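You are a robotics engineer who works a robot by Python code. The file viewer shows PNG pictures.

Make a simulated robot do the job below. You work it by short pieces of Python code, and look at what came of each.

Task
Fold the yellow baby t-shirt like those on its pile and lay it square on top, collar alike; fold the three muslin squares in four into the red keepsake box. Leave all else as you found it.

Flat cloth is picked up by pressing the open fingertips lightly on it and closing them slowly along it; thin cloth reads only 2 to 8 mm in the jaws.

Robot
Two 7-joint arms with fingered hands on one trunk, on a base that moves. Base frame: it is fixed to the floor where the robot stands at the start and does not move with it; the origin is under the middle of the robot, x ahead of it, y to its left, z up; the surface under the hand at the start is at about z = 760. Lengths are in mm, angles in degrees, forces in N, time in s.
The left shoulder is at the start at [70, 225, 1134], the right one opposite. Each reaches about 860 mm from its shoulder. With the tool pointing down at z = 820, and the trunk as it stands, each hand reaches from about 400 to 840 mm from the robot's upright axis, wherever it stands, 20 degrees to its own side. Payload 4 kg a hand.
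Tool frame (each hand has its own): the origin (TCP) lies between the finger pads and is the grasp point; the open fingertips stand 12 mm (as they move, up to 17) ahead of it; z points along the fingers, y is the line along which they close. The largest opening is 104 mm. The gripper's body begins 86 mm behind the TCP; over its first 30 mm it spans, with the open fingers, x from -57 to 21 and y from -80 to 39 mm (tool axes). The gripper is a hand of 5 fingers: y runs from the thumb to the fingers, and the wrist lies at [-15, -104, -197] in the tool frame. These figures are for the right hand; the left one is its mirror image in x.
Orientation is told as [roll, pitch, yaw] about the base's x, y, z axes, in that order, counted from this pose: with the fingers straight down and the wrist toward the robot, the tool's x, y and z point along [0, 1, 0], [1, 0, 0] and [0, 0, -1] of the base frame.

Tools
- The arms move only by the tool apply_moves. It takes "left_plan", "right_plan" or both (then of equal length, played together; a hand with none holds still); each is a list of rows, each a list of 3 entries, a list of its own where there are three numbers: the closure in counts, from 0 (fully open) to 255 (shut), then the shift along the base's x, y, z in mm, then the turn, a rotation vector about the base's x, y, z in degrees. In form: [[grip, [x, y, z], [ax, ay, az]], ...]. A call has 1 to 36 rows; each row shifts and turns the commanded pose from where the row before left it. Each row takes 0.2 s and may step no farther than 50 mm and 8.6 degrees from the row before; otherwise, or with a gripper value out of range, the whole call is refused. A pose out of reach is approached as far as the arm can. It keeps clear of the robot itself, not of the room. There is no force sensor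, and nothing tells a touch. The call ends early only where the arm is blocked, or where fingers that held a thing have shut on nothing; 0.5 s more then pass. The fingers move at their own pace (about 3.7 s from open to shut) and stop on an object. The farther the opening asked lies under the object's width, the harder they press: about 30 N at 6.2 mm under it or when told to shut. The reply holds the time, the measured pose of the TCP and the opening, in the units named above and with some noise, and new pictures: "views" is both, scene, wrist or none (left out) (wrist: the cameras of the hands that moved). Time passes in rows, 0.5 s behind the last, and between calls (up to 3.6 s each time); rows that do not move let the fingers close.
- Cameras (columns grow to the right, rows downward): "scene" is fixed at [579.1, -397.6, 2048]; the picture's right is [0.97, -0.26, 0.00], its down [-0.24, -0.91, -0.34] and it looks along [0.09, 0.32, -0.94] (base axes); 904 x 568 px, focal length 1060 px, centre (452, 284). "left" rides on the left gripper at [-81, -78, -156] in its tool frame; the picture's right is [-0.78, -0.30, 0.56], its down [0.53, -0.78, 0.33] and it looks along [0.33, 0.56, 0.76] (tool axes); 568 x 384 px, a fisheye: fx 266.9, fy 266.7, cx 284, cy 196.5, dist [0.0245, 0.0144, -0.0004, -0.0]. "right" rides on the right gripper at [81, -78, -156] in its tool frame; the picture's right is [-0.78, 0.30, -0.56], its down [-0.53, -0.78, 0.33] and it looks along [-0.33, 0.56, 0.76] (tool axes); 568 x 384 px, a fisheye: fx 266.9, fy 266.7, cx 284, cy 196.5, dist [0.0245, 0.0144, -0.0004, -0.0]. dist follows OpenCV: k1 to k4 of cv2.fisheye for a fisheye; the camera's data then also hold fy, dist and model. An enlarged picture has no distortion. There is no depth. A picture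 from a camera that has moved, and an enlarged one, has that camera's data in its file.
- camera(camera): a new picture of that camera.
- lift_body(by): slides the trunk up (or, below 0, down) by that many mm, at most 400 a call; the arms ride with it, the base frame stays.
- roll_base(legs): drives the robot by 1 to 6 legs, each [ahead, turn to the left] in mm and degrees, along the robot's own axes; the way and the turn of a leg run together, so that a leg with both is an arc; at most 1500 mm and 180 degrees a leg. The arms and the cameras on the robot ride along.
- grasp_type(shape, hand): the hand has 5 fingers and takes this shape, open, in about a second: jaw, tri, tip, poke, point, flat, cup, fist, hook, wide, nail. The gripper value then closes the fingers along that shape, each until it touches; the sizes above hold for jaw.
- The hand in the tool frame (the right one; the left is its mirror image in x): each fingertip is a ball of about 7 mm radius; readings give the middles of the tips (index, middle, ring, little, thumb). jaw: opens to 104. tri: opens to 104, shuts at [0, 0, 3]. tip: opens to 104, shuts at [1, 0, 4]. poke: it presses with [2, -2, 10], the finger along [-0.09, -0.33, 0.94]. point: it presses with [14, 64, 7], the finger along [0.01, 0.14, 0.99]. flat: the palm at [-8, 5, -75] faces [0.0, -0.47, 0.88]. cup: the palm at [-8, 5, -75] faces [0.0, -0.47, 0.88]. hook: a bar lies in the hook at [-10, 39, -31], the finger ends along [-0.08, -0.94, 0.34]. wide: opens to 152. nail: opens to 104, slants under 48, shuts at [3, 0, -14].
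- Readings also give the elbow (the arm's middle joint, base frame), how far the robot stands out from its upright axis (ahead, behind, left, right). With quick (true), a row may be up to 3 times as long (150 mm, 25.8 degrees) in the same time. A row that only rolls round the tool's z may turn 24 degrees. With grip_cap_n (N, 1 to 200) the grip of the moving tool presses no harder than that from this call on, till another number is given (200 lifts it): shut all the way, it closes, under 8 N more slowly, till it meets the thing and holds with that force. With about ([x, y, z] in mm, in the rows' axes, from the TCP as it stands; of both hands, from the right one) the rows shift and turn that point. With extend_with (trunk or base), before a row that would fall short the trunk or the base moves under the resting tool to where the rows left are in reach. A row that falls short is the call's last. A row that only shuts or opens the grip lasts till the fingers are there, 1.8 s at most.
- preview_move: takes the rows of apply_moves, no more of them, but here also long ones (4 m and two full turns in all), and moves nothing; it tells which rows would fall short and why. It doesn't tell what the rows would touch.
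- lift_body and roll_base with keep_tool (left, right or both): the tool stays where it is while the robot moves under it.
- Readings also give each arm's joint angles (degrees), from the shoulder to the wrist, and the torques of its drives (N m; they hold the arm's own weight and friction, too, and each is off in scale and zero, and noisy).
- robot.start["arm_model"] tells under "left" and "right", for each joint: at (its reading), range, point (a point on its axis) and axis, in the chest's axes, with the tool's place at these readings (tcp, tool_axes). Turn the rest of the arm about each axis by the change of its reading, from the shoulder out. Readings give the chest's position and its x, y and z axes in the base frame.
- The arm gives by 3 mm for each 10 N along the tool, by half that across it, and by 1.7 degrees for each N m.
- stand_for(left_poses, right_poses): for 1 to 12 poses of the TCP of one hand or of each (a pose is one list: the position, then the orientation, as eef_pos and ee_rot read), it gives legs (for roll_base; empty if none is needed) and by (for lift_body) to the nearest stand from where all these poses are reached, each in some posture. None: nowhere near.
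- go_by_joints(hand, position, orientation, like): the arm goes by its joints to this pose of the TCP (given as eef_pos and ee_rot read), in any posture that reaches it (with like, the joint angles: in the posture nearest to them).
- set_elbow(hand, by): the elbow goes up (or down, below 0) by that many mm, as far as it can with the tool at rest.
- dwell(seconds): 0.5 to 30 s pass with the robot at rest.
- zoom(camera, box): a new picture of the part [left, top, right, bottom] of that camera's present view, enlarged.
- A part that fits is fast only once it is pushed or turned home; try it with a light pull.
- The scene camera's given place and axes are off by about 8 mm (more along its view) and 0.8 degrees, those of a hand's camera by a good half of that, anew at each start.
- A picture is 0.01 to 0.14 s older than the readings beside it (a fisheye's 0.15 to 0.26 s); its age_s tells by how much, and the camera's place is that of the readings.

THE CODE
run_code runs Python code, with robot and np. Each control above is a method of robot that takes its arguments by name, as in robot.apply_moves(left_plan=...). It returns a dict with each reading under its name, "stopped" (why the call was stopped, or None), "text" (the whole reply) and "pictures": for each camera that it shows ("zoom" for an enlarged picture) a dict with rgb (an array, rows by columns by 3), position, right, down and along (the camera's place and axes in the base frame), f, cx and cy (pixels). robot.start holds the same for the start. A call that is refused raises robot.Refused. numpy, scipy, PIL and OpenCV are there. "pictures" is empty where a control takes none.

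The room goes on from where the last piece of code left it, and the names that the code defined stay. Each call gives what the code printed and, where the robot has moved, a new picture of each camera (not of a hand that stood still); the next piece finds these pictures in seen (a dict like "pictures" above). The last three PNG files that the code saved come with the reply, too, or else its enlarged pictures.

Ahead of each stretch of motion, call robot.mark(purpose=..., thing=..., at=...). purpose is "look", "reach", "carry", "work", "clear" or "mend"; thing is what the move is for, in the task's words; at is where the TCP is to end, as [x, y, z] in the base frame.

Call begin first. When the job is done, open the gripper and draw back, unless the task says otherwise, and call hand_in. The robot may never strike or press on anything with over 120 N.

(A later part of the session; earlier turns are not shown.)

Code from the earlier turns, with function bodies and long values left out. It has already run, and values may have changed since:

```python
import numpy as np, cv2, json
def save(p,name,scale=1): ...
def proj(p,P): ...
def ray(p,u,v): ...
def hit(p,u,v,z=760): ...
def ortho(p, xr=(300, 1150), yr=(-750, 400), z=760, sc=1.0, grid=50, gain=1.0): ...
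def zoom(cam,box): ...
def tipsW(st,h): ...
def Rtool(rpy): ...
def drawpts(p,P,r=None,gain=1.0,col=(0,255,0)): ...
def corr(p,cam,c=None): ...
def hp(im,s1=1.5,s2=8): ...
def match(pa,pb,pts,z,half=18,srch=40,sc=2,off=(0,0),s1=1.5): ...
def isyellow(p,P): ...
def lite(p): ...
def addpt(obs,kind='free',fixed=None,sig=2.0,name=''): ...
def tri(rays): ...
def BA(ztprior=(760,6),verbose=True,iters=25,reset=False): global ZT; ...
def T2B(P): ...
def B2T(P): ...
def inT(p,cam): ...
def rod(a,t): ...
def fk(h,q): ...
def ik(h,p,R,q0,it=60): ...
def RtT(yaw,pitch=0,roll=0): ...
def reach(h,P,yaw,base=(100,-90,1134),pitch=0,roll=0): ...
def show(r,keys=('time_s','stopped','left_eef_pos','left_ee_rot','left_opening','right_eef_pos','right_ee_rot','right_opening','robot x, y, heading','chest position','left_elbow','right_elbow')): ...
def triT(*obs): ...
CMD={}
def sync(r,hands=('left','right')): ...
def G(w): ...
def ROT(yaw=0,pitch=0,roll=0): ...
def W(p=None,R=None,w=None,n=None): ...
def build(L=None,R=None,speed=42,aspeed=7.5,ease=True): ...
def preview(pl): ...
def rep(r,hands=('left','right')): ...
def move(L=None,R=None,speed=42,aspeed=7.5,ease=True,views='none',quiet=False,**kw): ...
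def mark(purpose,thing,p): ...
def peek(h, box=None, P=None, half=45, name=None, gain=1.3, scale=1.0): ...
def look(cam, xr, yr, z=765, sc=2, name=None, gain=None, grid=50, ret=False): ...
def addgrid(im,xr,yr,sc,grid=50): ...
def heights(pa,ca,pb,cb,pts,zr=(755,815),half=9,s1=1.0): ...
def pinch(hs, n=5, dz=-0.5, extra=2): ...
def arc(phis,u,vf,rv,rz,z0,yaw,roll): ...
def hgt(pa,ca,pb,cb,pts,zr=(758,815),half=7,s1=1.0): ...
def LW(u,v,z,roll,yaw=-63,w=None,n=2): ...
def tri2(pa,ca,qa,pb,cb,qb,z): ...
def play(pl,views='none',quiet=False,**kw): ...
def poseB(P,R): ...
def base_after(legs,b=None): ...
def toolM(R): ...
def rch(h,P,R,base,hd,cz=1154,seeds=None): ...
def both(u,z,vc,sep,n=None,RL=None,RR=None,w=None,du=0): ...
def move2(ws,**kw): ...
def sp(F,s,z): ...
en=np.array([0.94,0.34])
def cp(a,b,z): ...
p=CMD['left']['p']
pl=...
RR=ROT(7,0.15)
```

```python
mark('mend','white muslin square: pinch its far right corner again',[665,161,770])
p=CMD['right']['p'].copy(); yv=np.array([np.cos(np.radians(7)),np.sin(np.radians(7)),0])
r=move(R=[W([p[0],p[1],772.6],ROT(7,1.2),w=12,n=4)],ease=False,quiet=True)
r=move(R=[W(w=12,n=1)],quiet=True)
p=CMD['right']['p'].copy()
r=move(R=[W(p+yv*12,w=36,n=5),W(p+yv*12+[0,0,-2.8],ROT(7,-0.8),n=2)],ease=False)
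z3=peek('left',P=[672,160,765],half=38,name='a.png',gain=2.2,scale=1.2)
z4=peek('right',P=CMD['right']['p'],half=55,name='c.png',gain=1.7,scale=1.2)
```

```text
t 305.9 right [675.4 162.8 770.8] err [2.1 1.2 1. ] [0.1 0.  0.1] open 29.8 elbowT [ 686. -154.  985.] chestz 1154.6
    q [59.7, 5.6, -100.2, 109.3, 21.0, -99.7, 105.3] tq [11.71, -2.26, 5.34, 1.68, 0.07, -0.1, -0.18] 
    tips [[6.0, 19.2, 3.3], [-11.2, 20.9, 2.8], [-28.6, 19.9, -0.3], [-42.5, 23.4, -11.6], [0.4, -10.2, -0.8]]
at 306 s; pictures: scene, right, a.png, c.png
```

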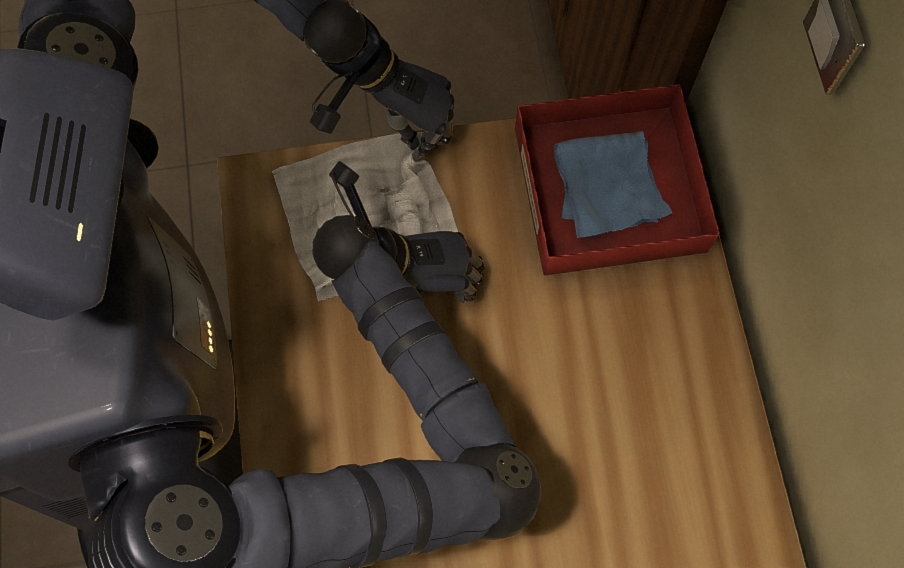

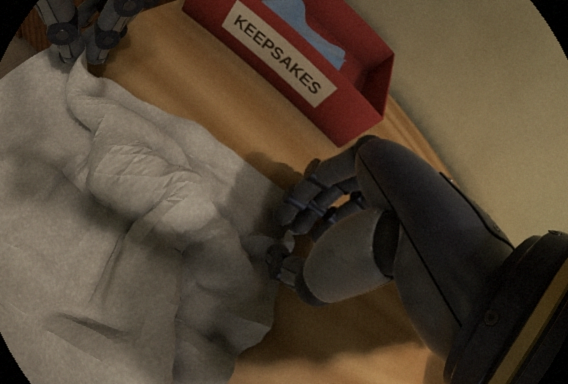

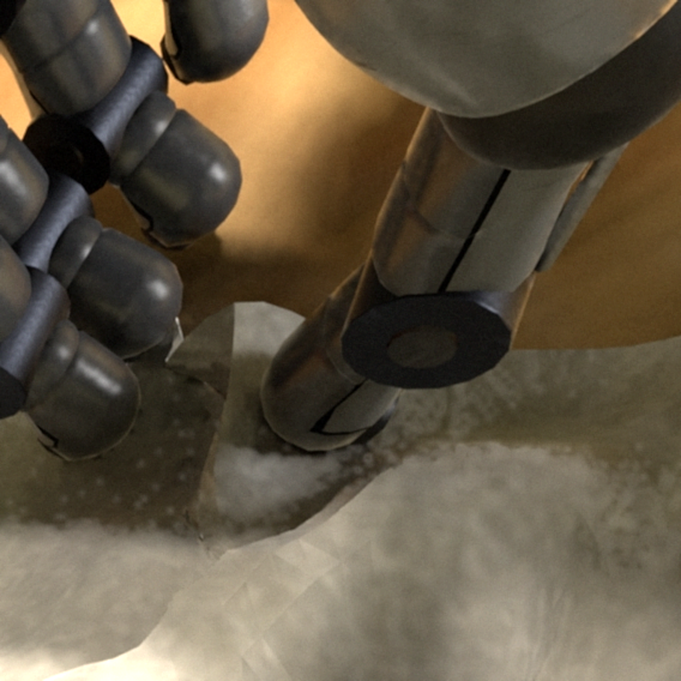

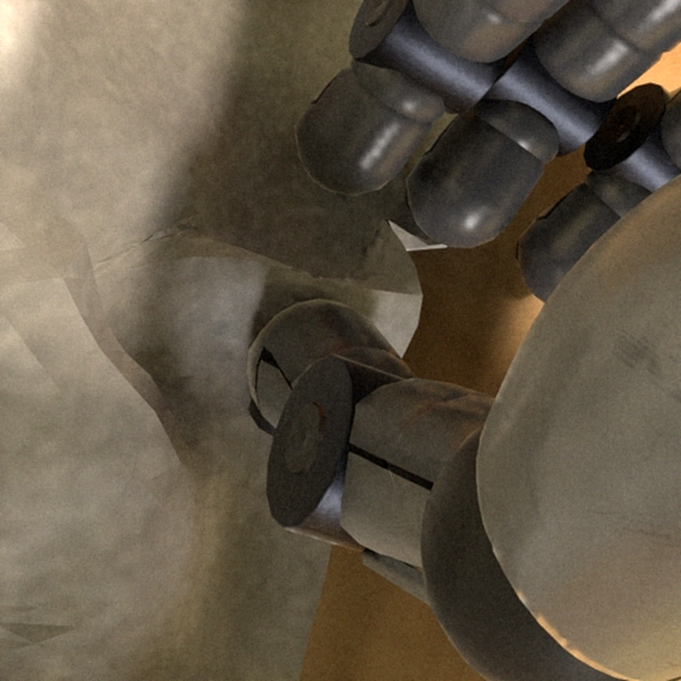

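```python
z3=peek('left',P=[672,160,765],half=42,name='a.png',gain=2.4,scale=1.3)
zr=look('right',(620,730),(120,230),z=763,sc=7,name='b.png',grid=10,gain=1.9)
q=robot.camera(camera='right'); print(q['text'])
```

```text
taken
at 306 s; pictures: a.png, b.png
```

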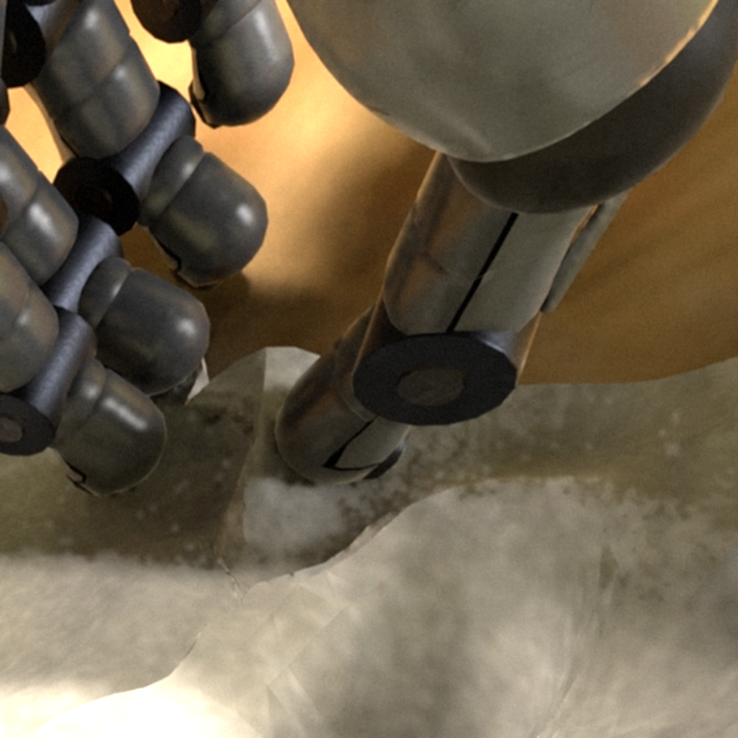

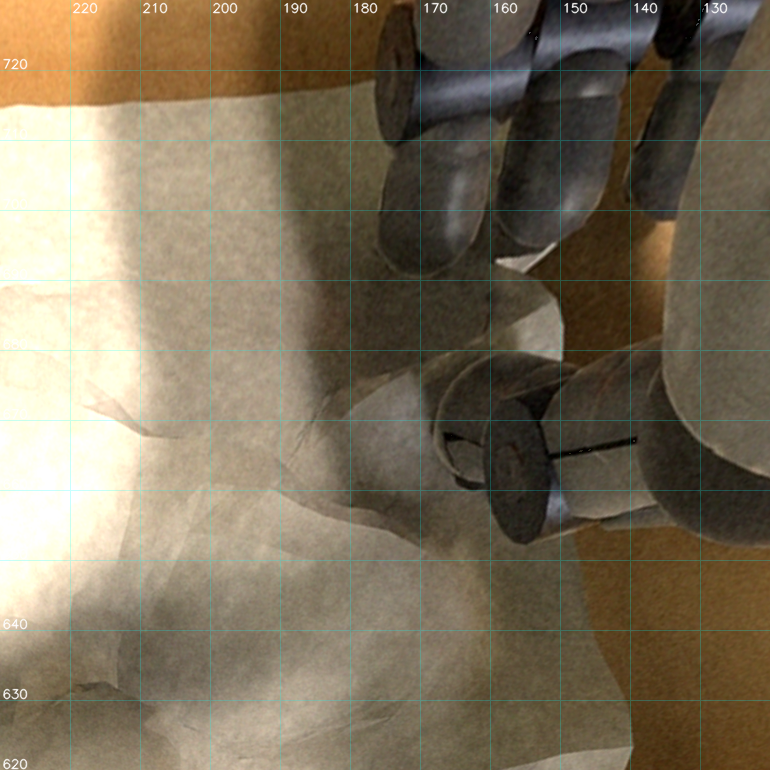

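```python
r=move(R=[W([676,163,785],n=2),W([680,166,800],n=2),W(n=2)])
zr=look('right',(620,740),(120,240),z=763,sc=7,name='a.png',grid=10,gain=1.7)
zl=look('left',(620,740),(120,240),z=763,sc=7,name='b.png',grid=10,gain=2.0)
```

```text
t 307.4 right [680.6 167.  799.4] err [ 0.6  1.  -0.6] [0.1 0.2 0.1] open 38.4 elbowT [ 694. -149.  999.] chestz 1154.6
    q [62.3, 5.1, -97.3, 110.8, 24.5, -102.0, 104.1] tq [13.87, -1.97, 7.63, 1.54, -0.86, -0.21, -0.06] 
    tips [[6.0, 25.1, 3.7], [-10.9, 25.0, 2.6], [-28.6, 25.3, -0.4], [-42.3, 27.0, -11.8], [0.3, -26.3, 1.2]]
at 307 s; pictures: scene, right, a.png, b.png
```

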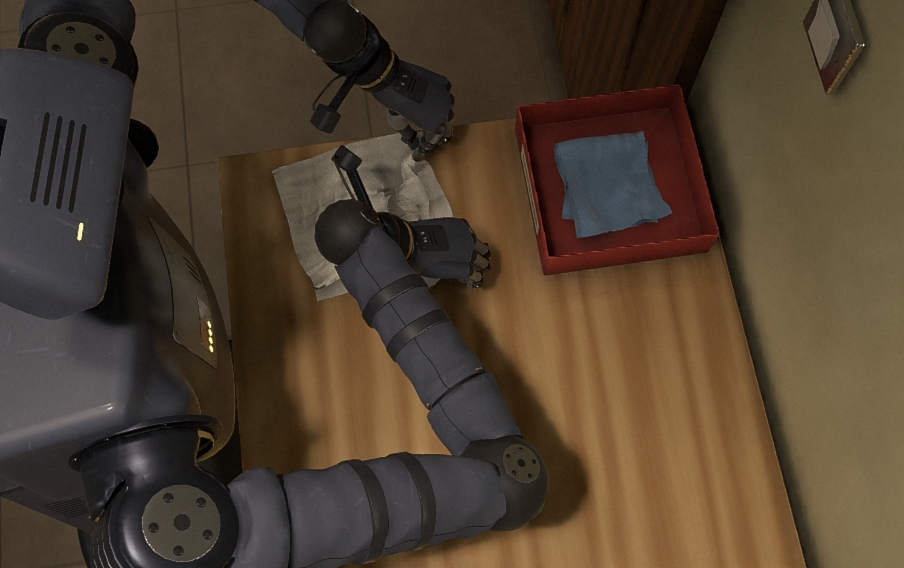

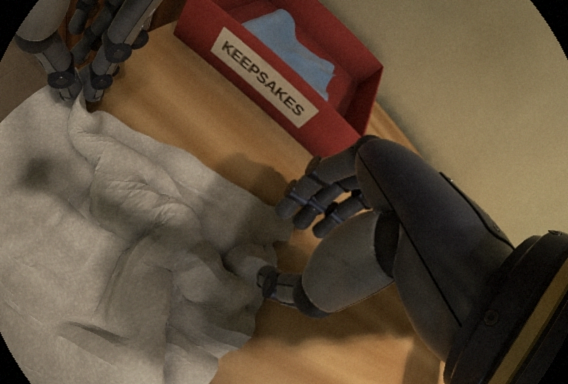

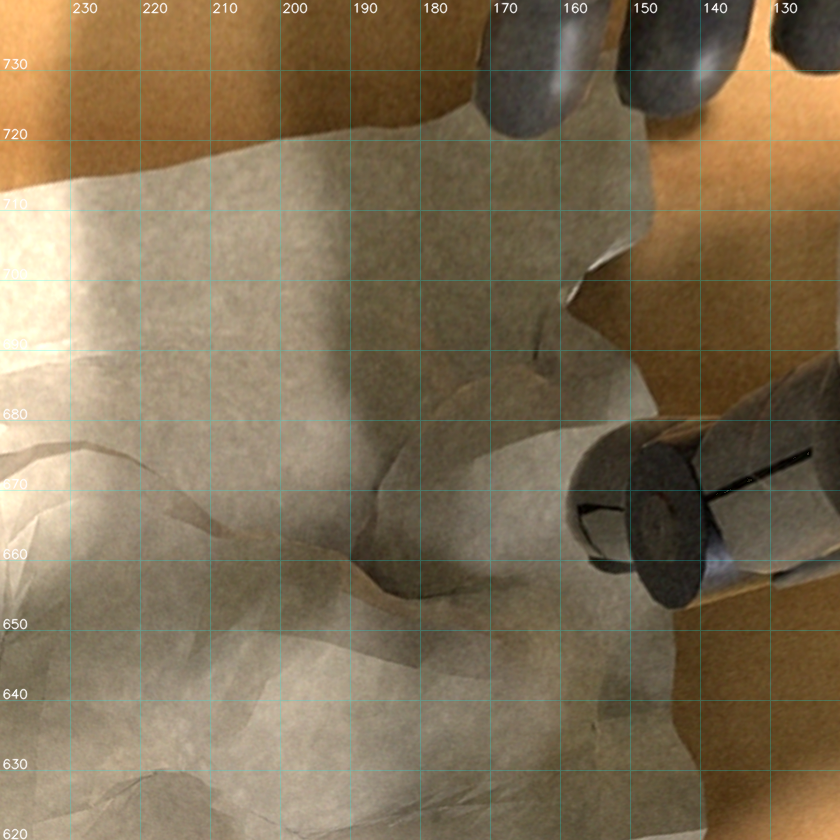

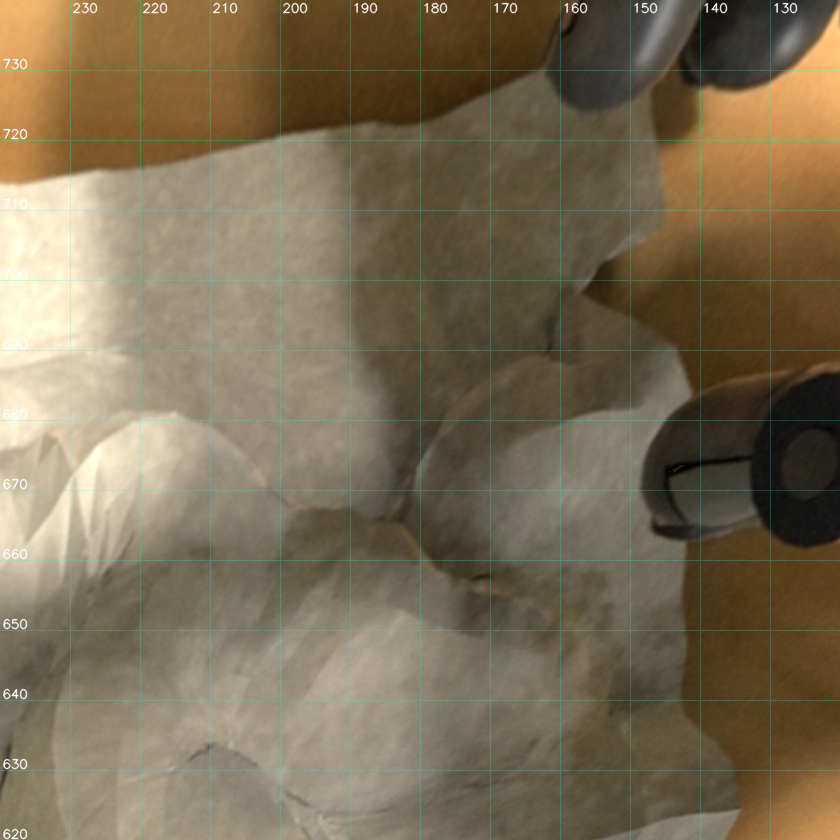

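```python
RR=ROT(12,-1.3)
r=move(R=[W([692,169,785],RR,n=2),W([692,169.5,770.0],RR,n=3)])
z3=peek('left',P=[693,168,765],half=38,name='a.png',gain=2.4,scale=1.2)
r=pinch({'right':-0.2},n=7,dz=0)
z3=peek('left',P=[690,168,765],half=38,name='b.png',gain=2.4,scale=1.2)
z4=peek('right',P=CMD['right']['p'],half=55,name='c.png',gain=1.9,scale=1.2)
```

```text
t 308.9 right [692.8 171.  772.7] err [0.8 1.5 2.7] [0.2 0.2 0.3] open 37.2 elbowT [ 693. -159.  994.] chestz 1154.7
    q [61.5, 6.8, -99.9, 107.7, 21.5, -93.7, 100.0] tq [12.29, -1.97, 5.68, 0.75, -0.01, -0.1, -0.27] 
    tips [[6.0, 25.1, 3.7], [-10.9, 25.0, 2.6], [-28.6, 25.3, -0.4], [-42.3, 27.0, -11.8], [-1.0, -24.7, 3.0]]
t 312.6 right [690.8 170.1 773.7] err [2.2 1.4 3.7] [ 0.  -0.2  0.1] open 0.0 elbowT [ 692. -159.  994.] chestz 1154.6
    q [61.4, 6.7, -100.1, 108.2, 21.0, -94.4, 100.3] tq [9.57, -1.39, 4.58, 1.39, 0.64, 0.14, -0.15] 
    tips [[6.0, -2.0, 2.7], [-10.9, 1.3, 3.7], [-27.3, -0.7, -0.4], [-41.5, 1.0, -13.2], [0.6, -8.4, 1.1]]
at 313 s; pictures: scene, right, a.png, b.png, c.png
```

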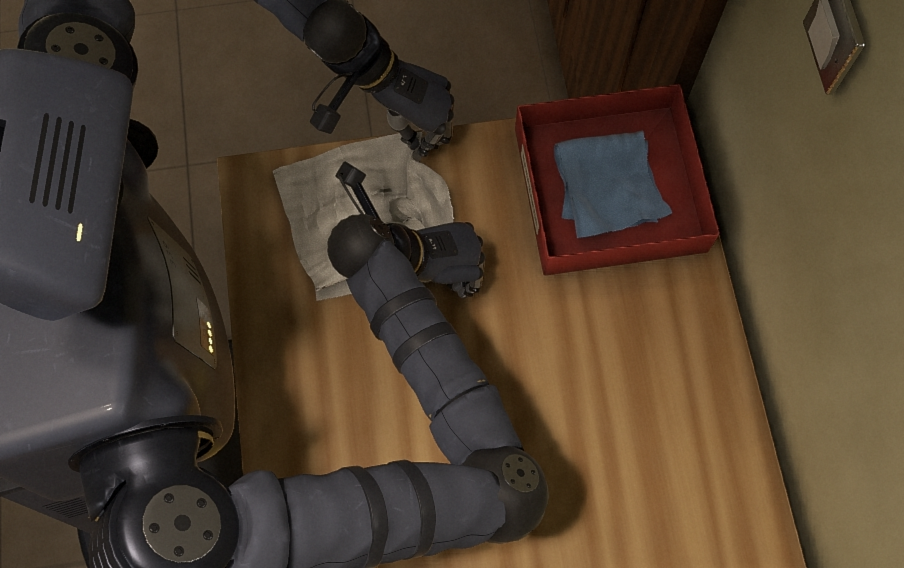

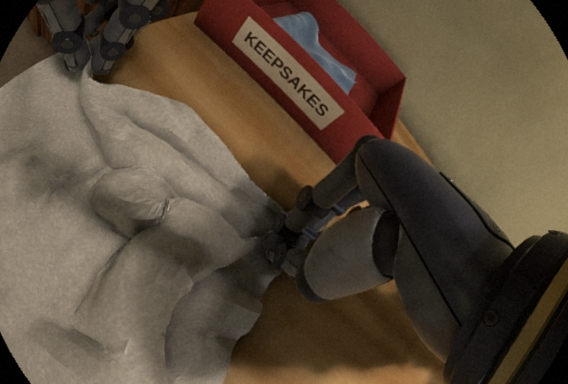

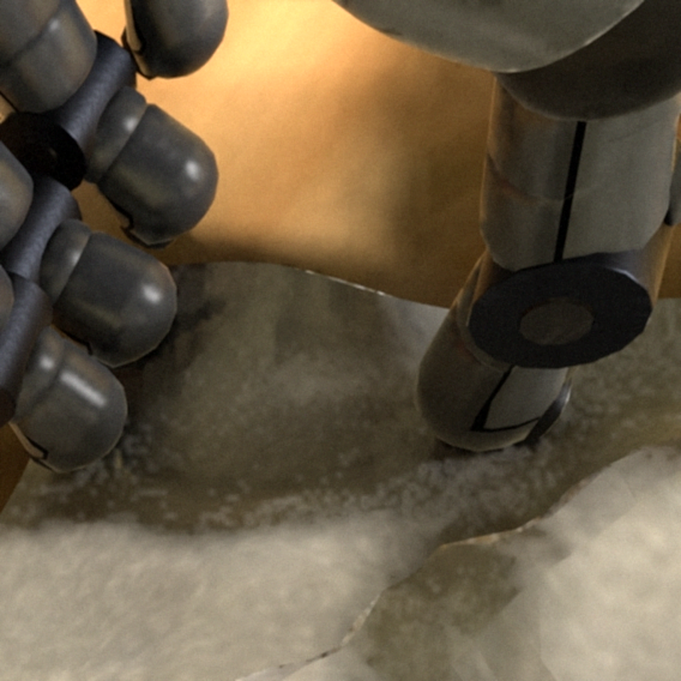

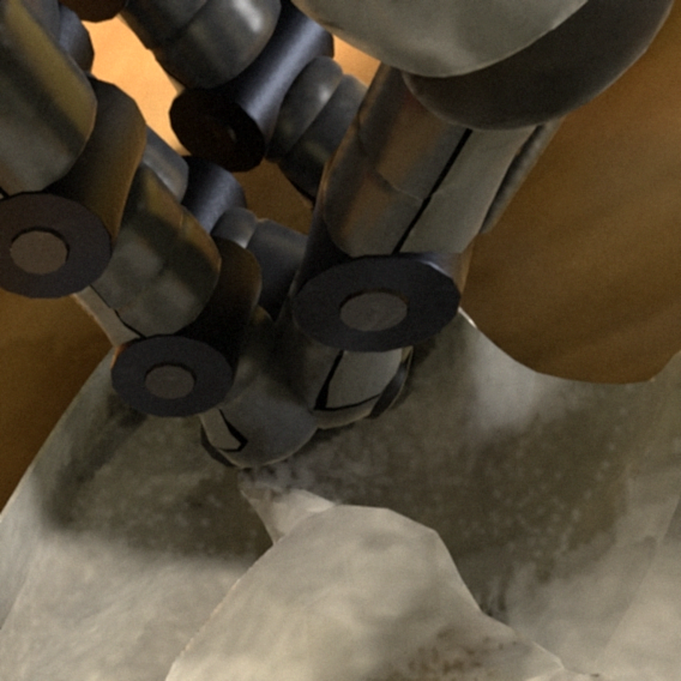

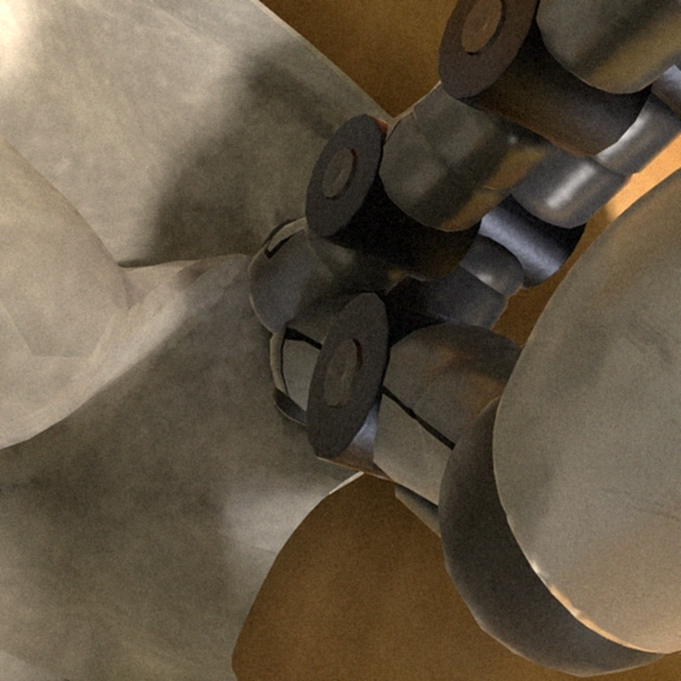

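```python
p=CMD['right']['p'].copy()
r=move(R=[W(p+[0,0,12],n=2),W(p+[0,-2,28],n=2),W(n=1)])
z3=peek('left',P=[690,168,775],half=45,name='b.png',gain=2.4,scale=1.2)
zr=look('right',(620,760),(110,250),z=763,sc=6,name='a.png',grid=10,gain=1.7)
```

```text
t 313.7 right [689.2 167.9 797.3] err [ 0.6  1.2 -0.7] [0.1 0.1 0.2] open 0.0 elbowT [ 699. -159. 1005.] chestz 1153.3
    q [63.8, 6.9, -98.2, 111.2, 24.2, -97.1, 100.1] tq [14.35, -1.46, 8.49, 1.83, -0.75, -0.14, -0.13] 
    tips [[5.8, -1.7, 2.8], [-11.3, 2.0, 5.6], [-27.3, -0.7, -0.4], [-41.5, 1.0, -13.2], [-0.6, -6.9, 0.9]]
at 314 s; pictures: scene, right, b.png, a.png
```

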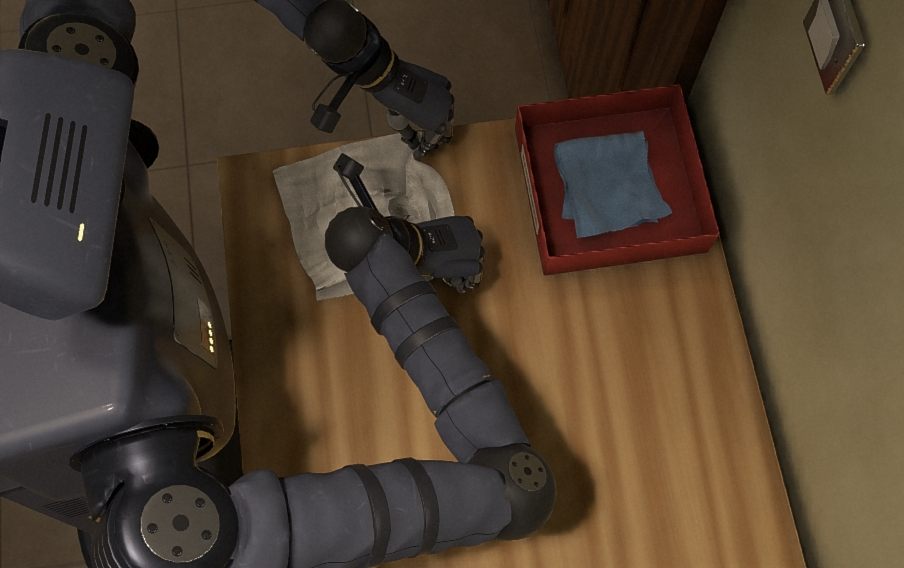

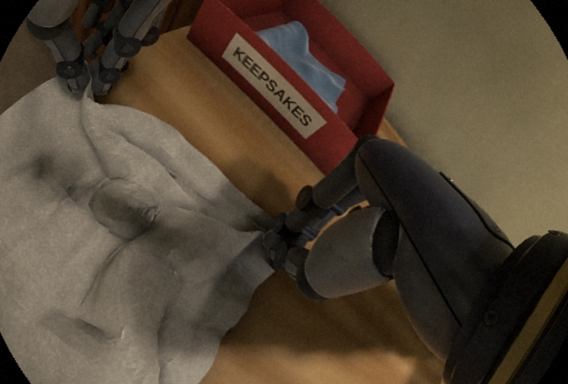

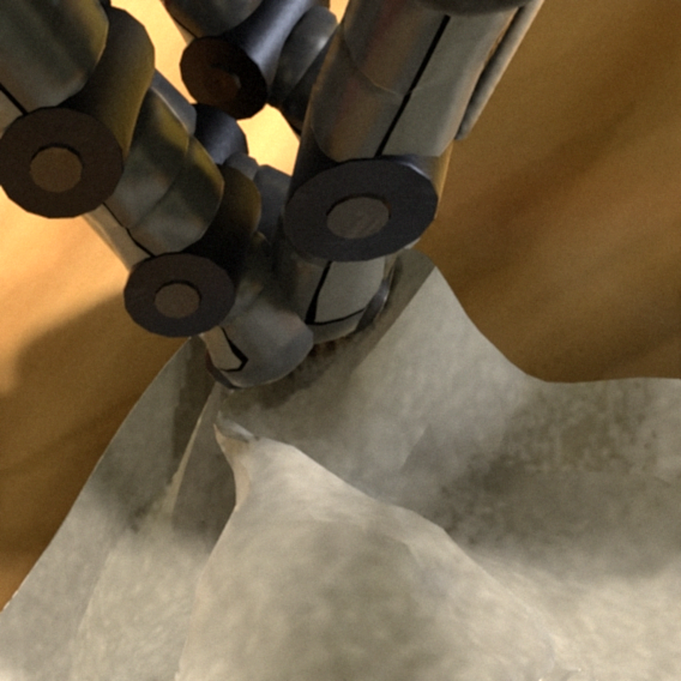

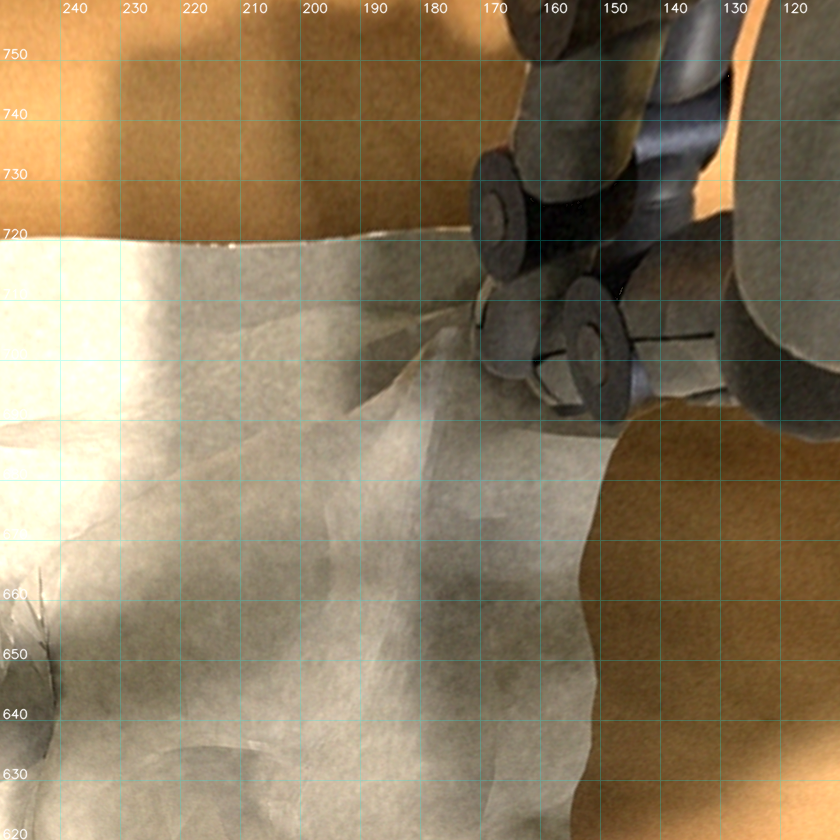

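```python
mark('work','white muslin square: lift it by two corners to hang',[945,45,1005])
RL=ROT(-8); RR=ROT(8)
pl=build(L=[W([690,330,850],ROT(-15),n=3),W([715,200,960],RL,n=4),W([790,70,1003],n=3),W([945,48,1005],n=4),W(n=2)],
         R=[W([694,143,850],ROT(10),n=3),W([715,0,960],RR,n=4),W([790,-135,1003],n=3),W([945,-158,1005],n=4),W(n=2)])
preview(pl); r=play(pl)
z=zoom('scene',[560,240,880,568]); save(np.clip(z['rgb']*1.3,0,255),'a.png',1.2)
for c,n in (('left','b.png'),('right','c.png')): save(np.clip(robot.camera(camera=c)['pictures'][c]['rgb']*1.4,0,255),n,2)
```

```text
every row is in reach
left fingertips at the last pose, as now bent (base frame): [[946.0, -68.0, 1001.0], [950.0, -54.0, 1000.0], [952.0, -35.0, 1005.0], [956.0, -20.0, 1018.0], [935.0, -59.0, 1001.0]]
right fingertips at the last pose, as now bent (base frame): [[919.0, -260.0, 1001.0], [923.0, -277.0, 999.0], [921.0, -294.0, 1004.0], [923.0, -308.0, 1017.0], [914.0, -266.0, 1003.0]]
t 318.0 left [ 945.2   47.5 1005.2] err [ 0.2 -0.5  0.2] [ 0.   0.1 -0. ] open 0.0 elbowT [ 665.  327. 1162.] chestz 1156.3
    q [90.5, 6.3, -82.1, 72.7, 59.5, -74.1, 52.2] tq [18.82, 0.86, 5.99, -0.24, -0.44, 0.28, 0.05] 
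    tips [[-6.6, 3.4, 3.7], [7.9, 4.1, 5.2], [27.5, 0.7, 0.0], [43.1, 0.7, -13.8], [0.0, -9.8, 4.0]]
t 318.0 right [ 946.2 -157.1 1003.7] err [ 1.2  0.9 -1.3] [0.1 0.  0.1] open 0.0 elbowT [ 640. -413. 1141.] chestz 1156.3
    q [84.2, 56.0, -74.3, 99.9, 63.2, -74.1, 44.5] tq [16.17, 2.06, 9.1, -0.23, -0.76, 0.25, -0.16] 
    tips [[6.6, -0.5, 3.2], [-11.3, 2.0, 5.6], [-27.3, -0.7, -0.4], [-41.5, 1.0, -13.2], [-0.5, -5.8, 1.0]]
at 319 s; pictures: scene, right, left, a.png, b.png, c.png
```

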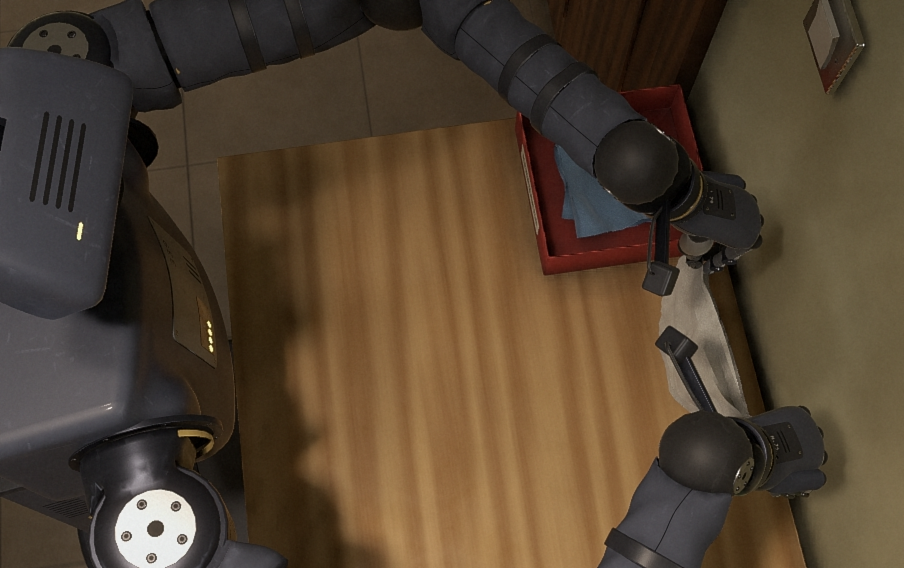

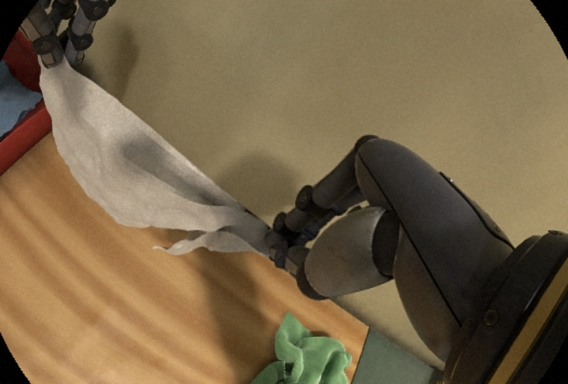

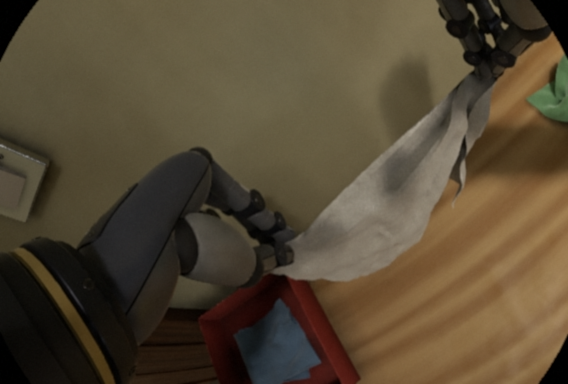

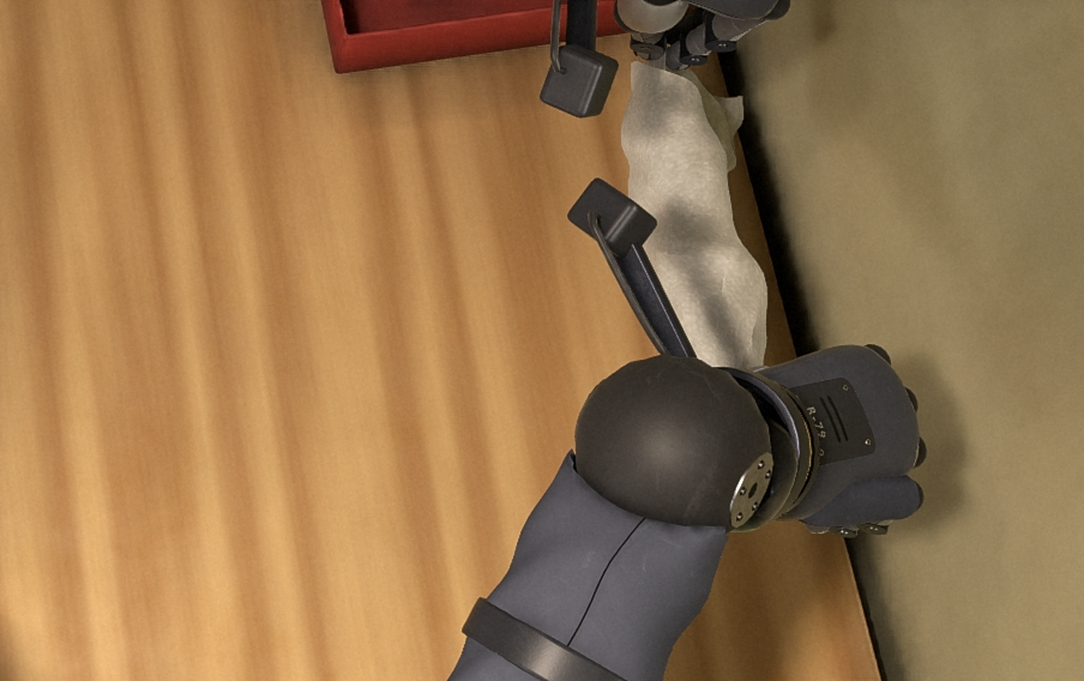

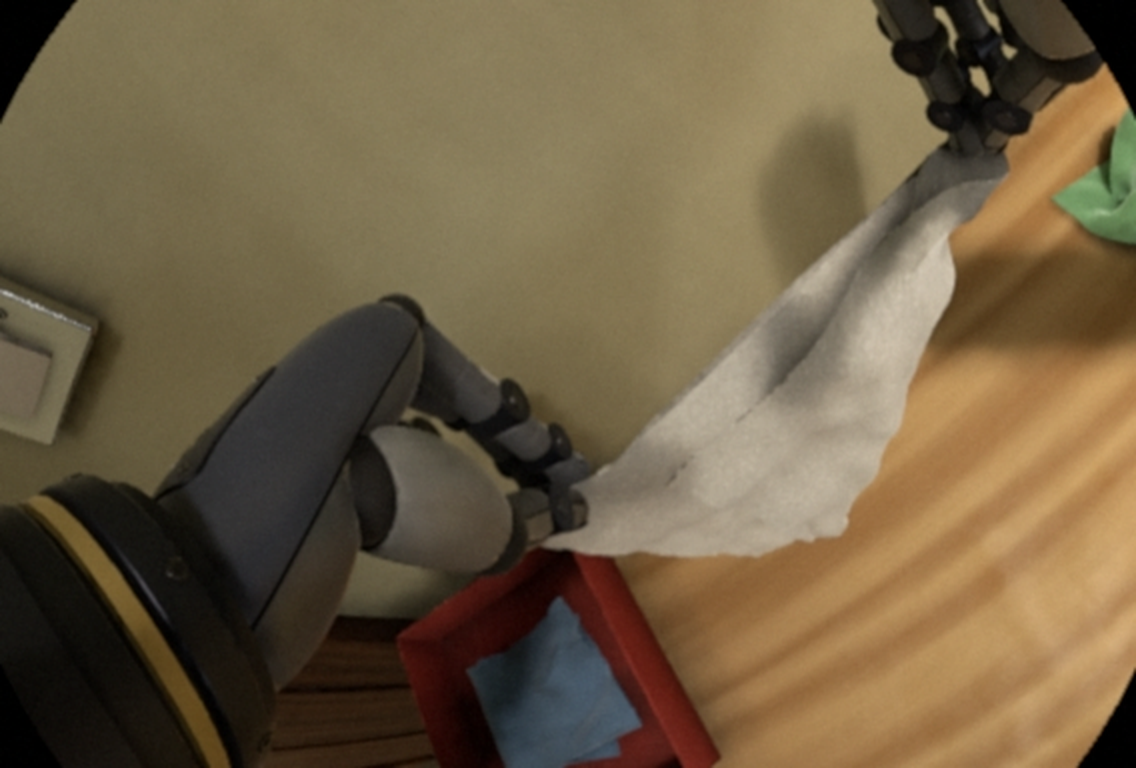

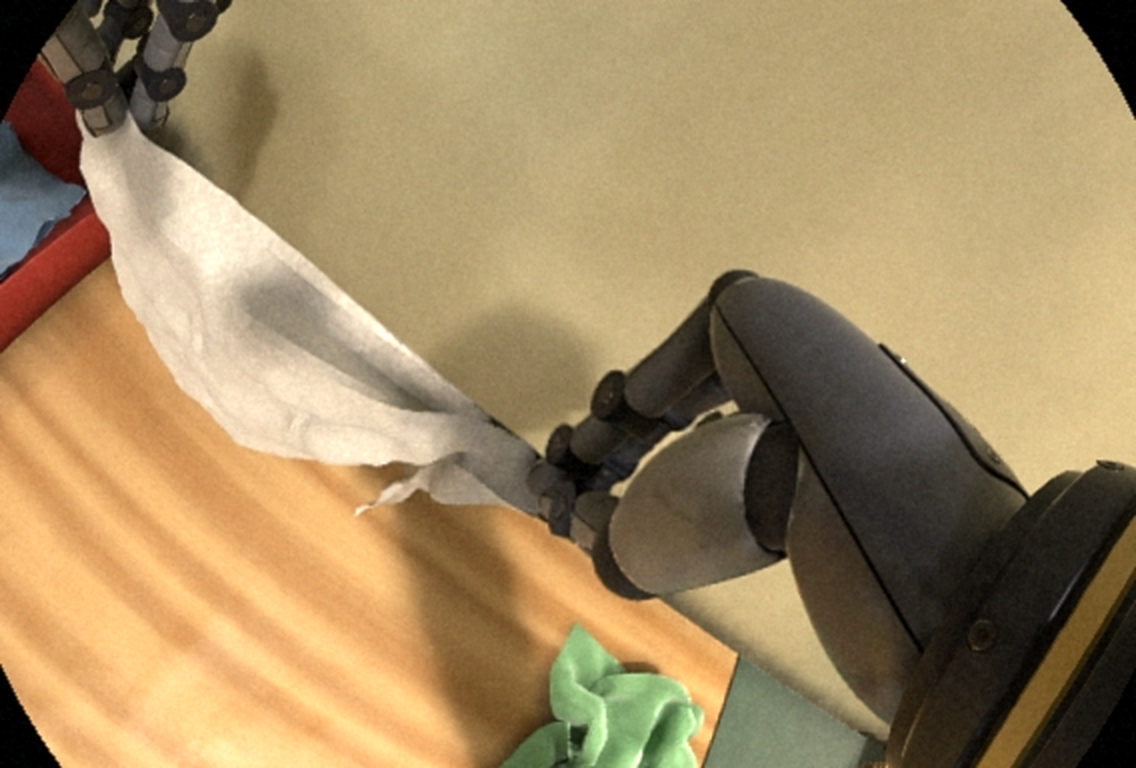

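```python
z=zoom('scene',[560,240,880,568]); save(np.clip(z['rgb']*1.3,0,255),'a.png',1.2)
z3=peek('left',P=[945,-60,930],half=150,name='b.png',gain=1.5,scale=1.3)
z3=peek('right',P=[945,-60,930],half=150,name='c.png',gain=1.3,scale=1.3)
```

```text
at 323 s; pictures: a.png, b.png, c.png
```

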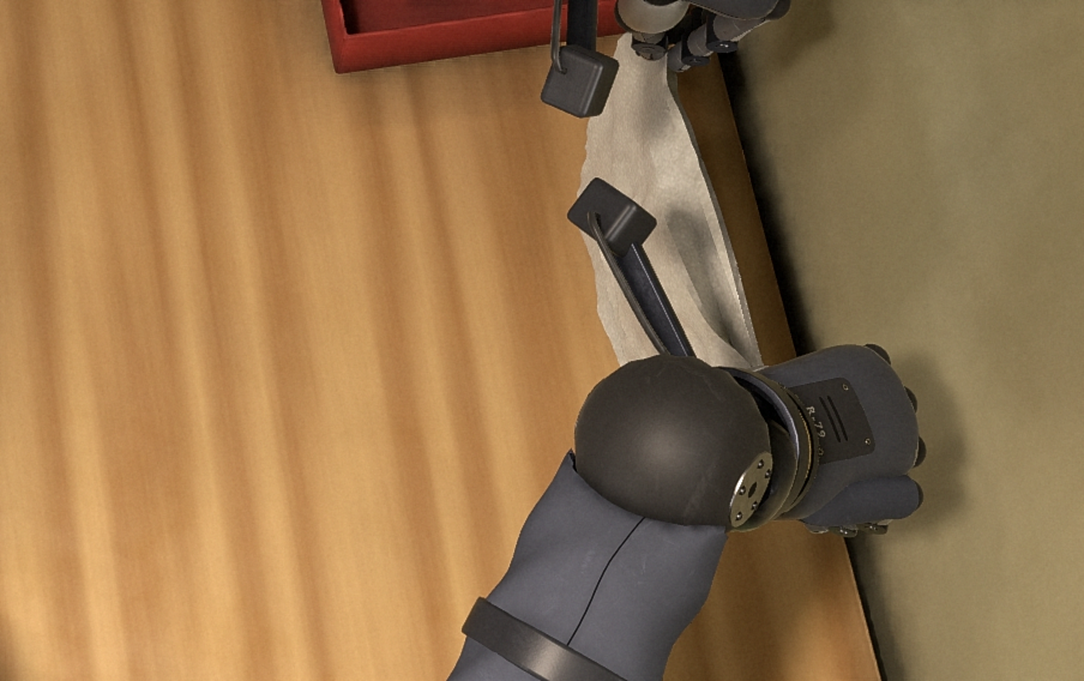

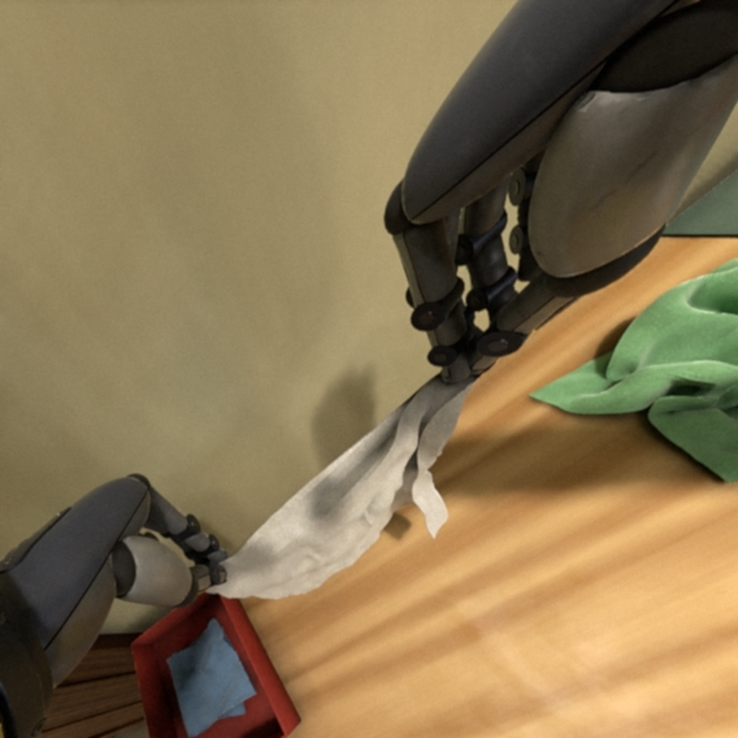

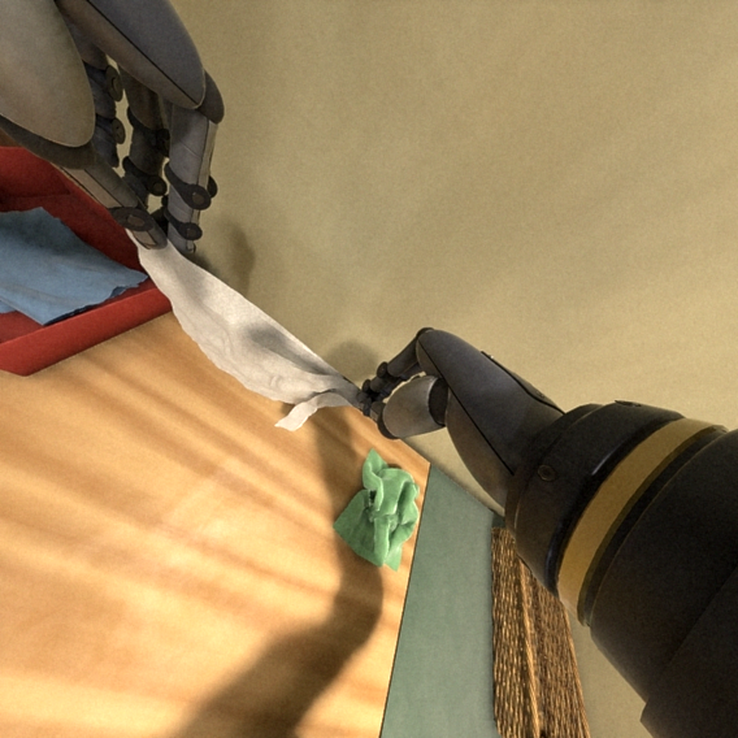

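```python
za=peek('left',P=[930,-120,830],half=55,name='a.png',gain=1.6,scale=1.3)
zb=peek('right',P=[930,-120,830],half=60,name='b.png',gain=1.3,scale=1.3)
zc=peek('scene',P=[930,-60,850],half=90,name='c.png',gain=1.5,scale=1.2)
```

```text
at 323 s; pictures: a.png, b.png, c.png
```

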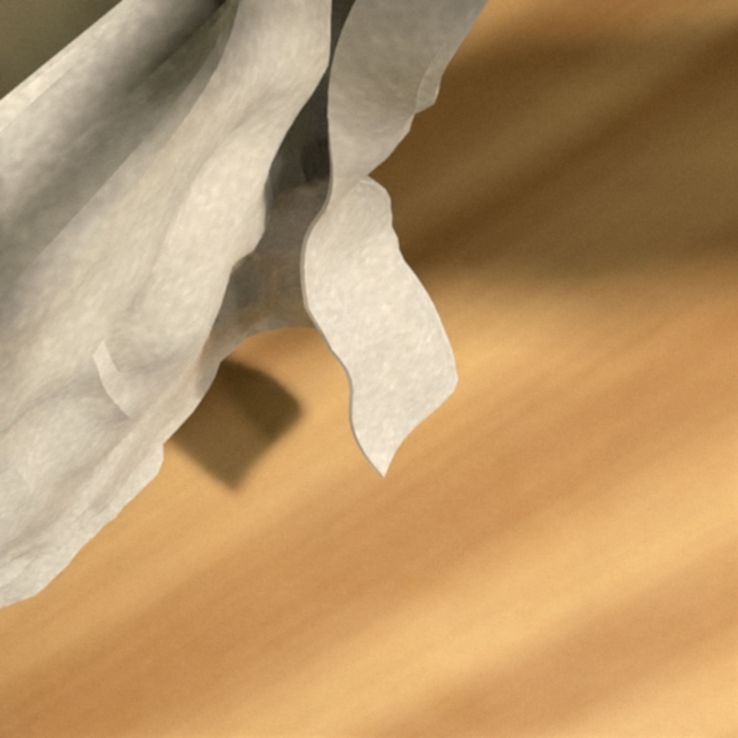

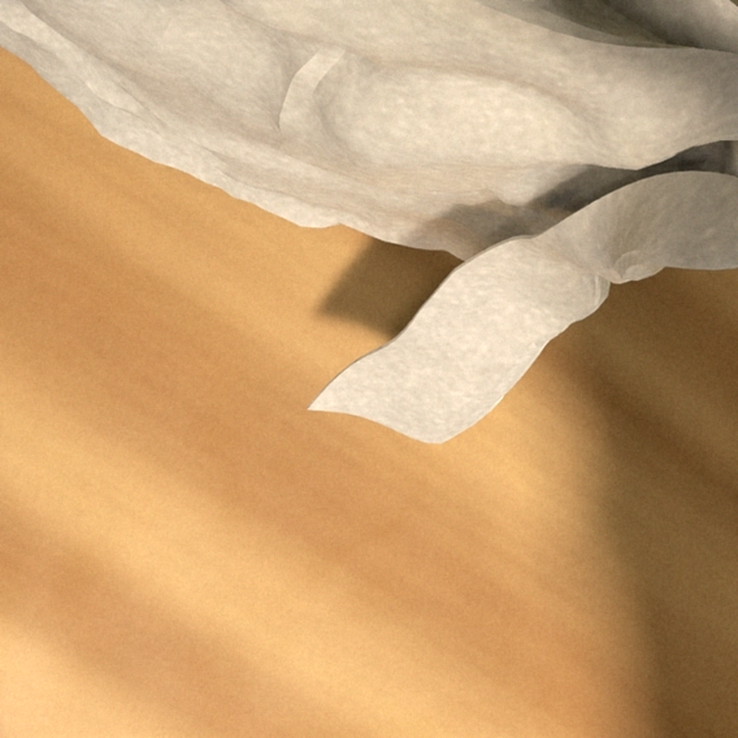

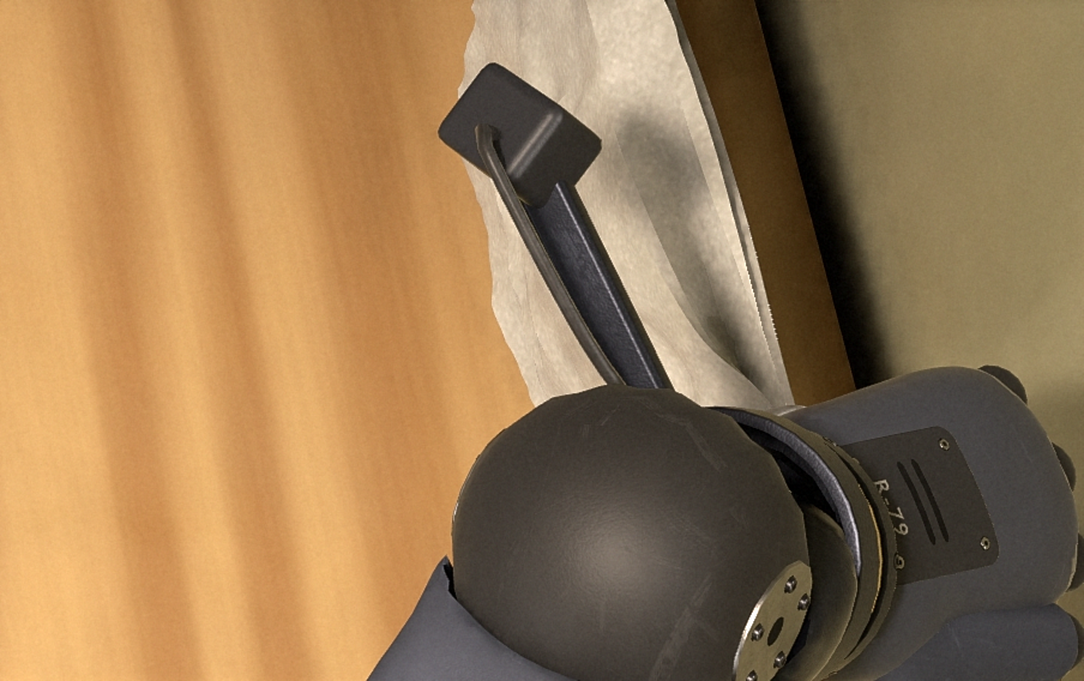

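```python
r=move(L=[W([945,51,1005],n=2),W(n=2)],R=[W([945,-161,1005],n=2),W(n=2)])
za=peek('left',P=[945,-60,930],half=150,name='a.png',gain=1.5,scale=1.3)
zb=peek('right',P=[935,-80,900],half=110,name='b.png',gain=1.3,scale=1.3)
zc=peek('scene',P=[930,-60,850],half=90,name='c.png',gain=1.5,scale=1.2)
```

```text
t 324.4 left [ 945.2   49.5 1005.4] err [ 0.2 -1.5  0.4] [-0.1  0.1 -0. ] open 0.0 elbowT [ 664.  329. 1161.] chestz 1156.3
    q [90.4, 6.6, -82.0, 72.9, 59.5, -74.0, 52.0] tq [18.82, 2.41, 5.67, -1.04, -0.71, -0.14, -0.15] 
    tips [[-6.4, 4.4, 5.1], [9.0, 1.6, 6.3], [27.5, 0.7, 0.0], [43.1, 0.7, -13.8], [-0.1, -9.3, 2.1]]
t 324.4 right [ 945.6 -158.6 1004.2] err [ 0.6  2.4 -0.8] [0.3 0.  0.2] open 0.0 elbowT [ 638. -414. 1141.] chestz 1156.3
    q [84.1, 56.3, -74.2, 100.0, 63.5, -73.9, 44.2] tq [16.5, 2.98, 9.38, -1.06, -1.19, -0.16, -0.27] 
    tips [[6.6, -0.5, 3.2], [-11.4, 3.2, 5.1], [-27.3, -0.7, -0.4], [-41.5, 1.0, -13.2], [-0.3, -6.4, -0.2]]
at 324 s; pictures: scene, a.png, b.png, c.png
```

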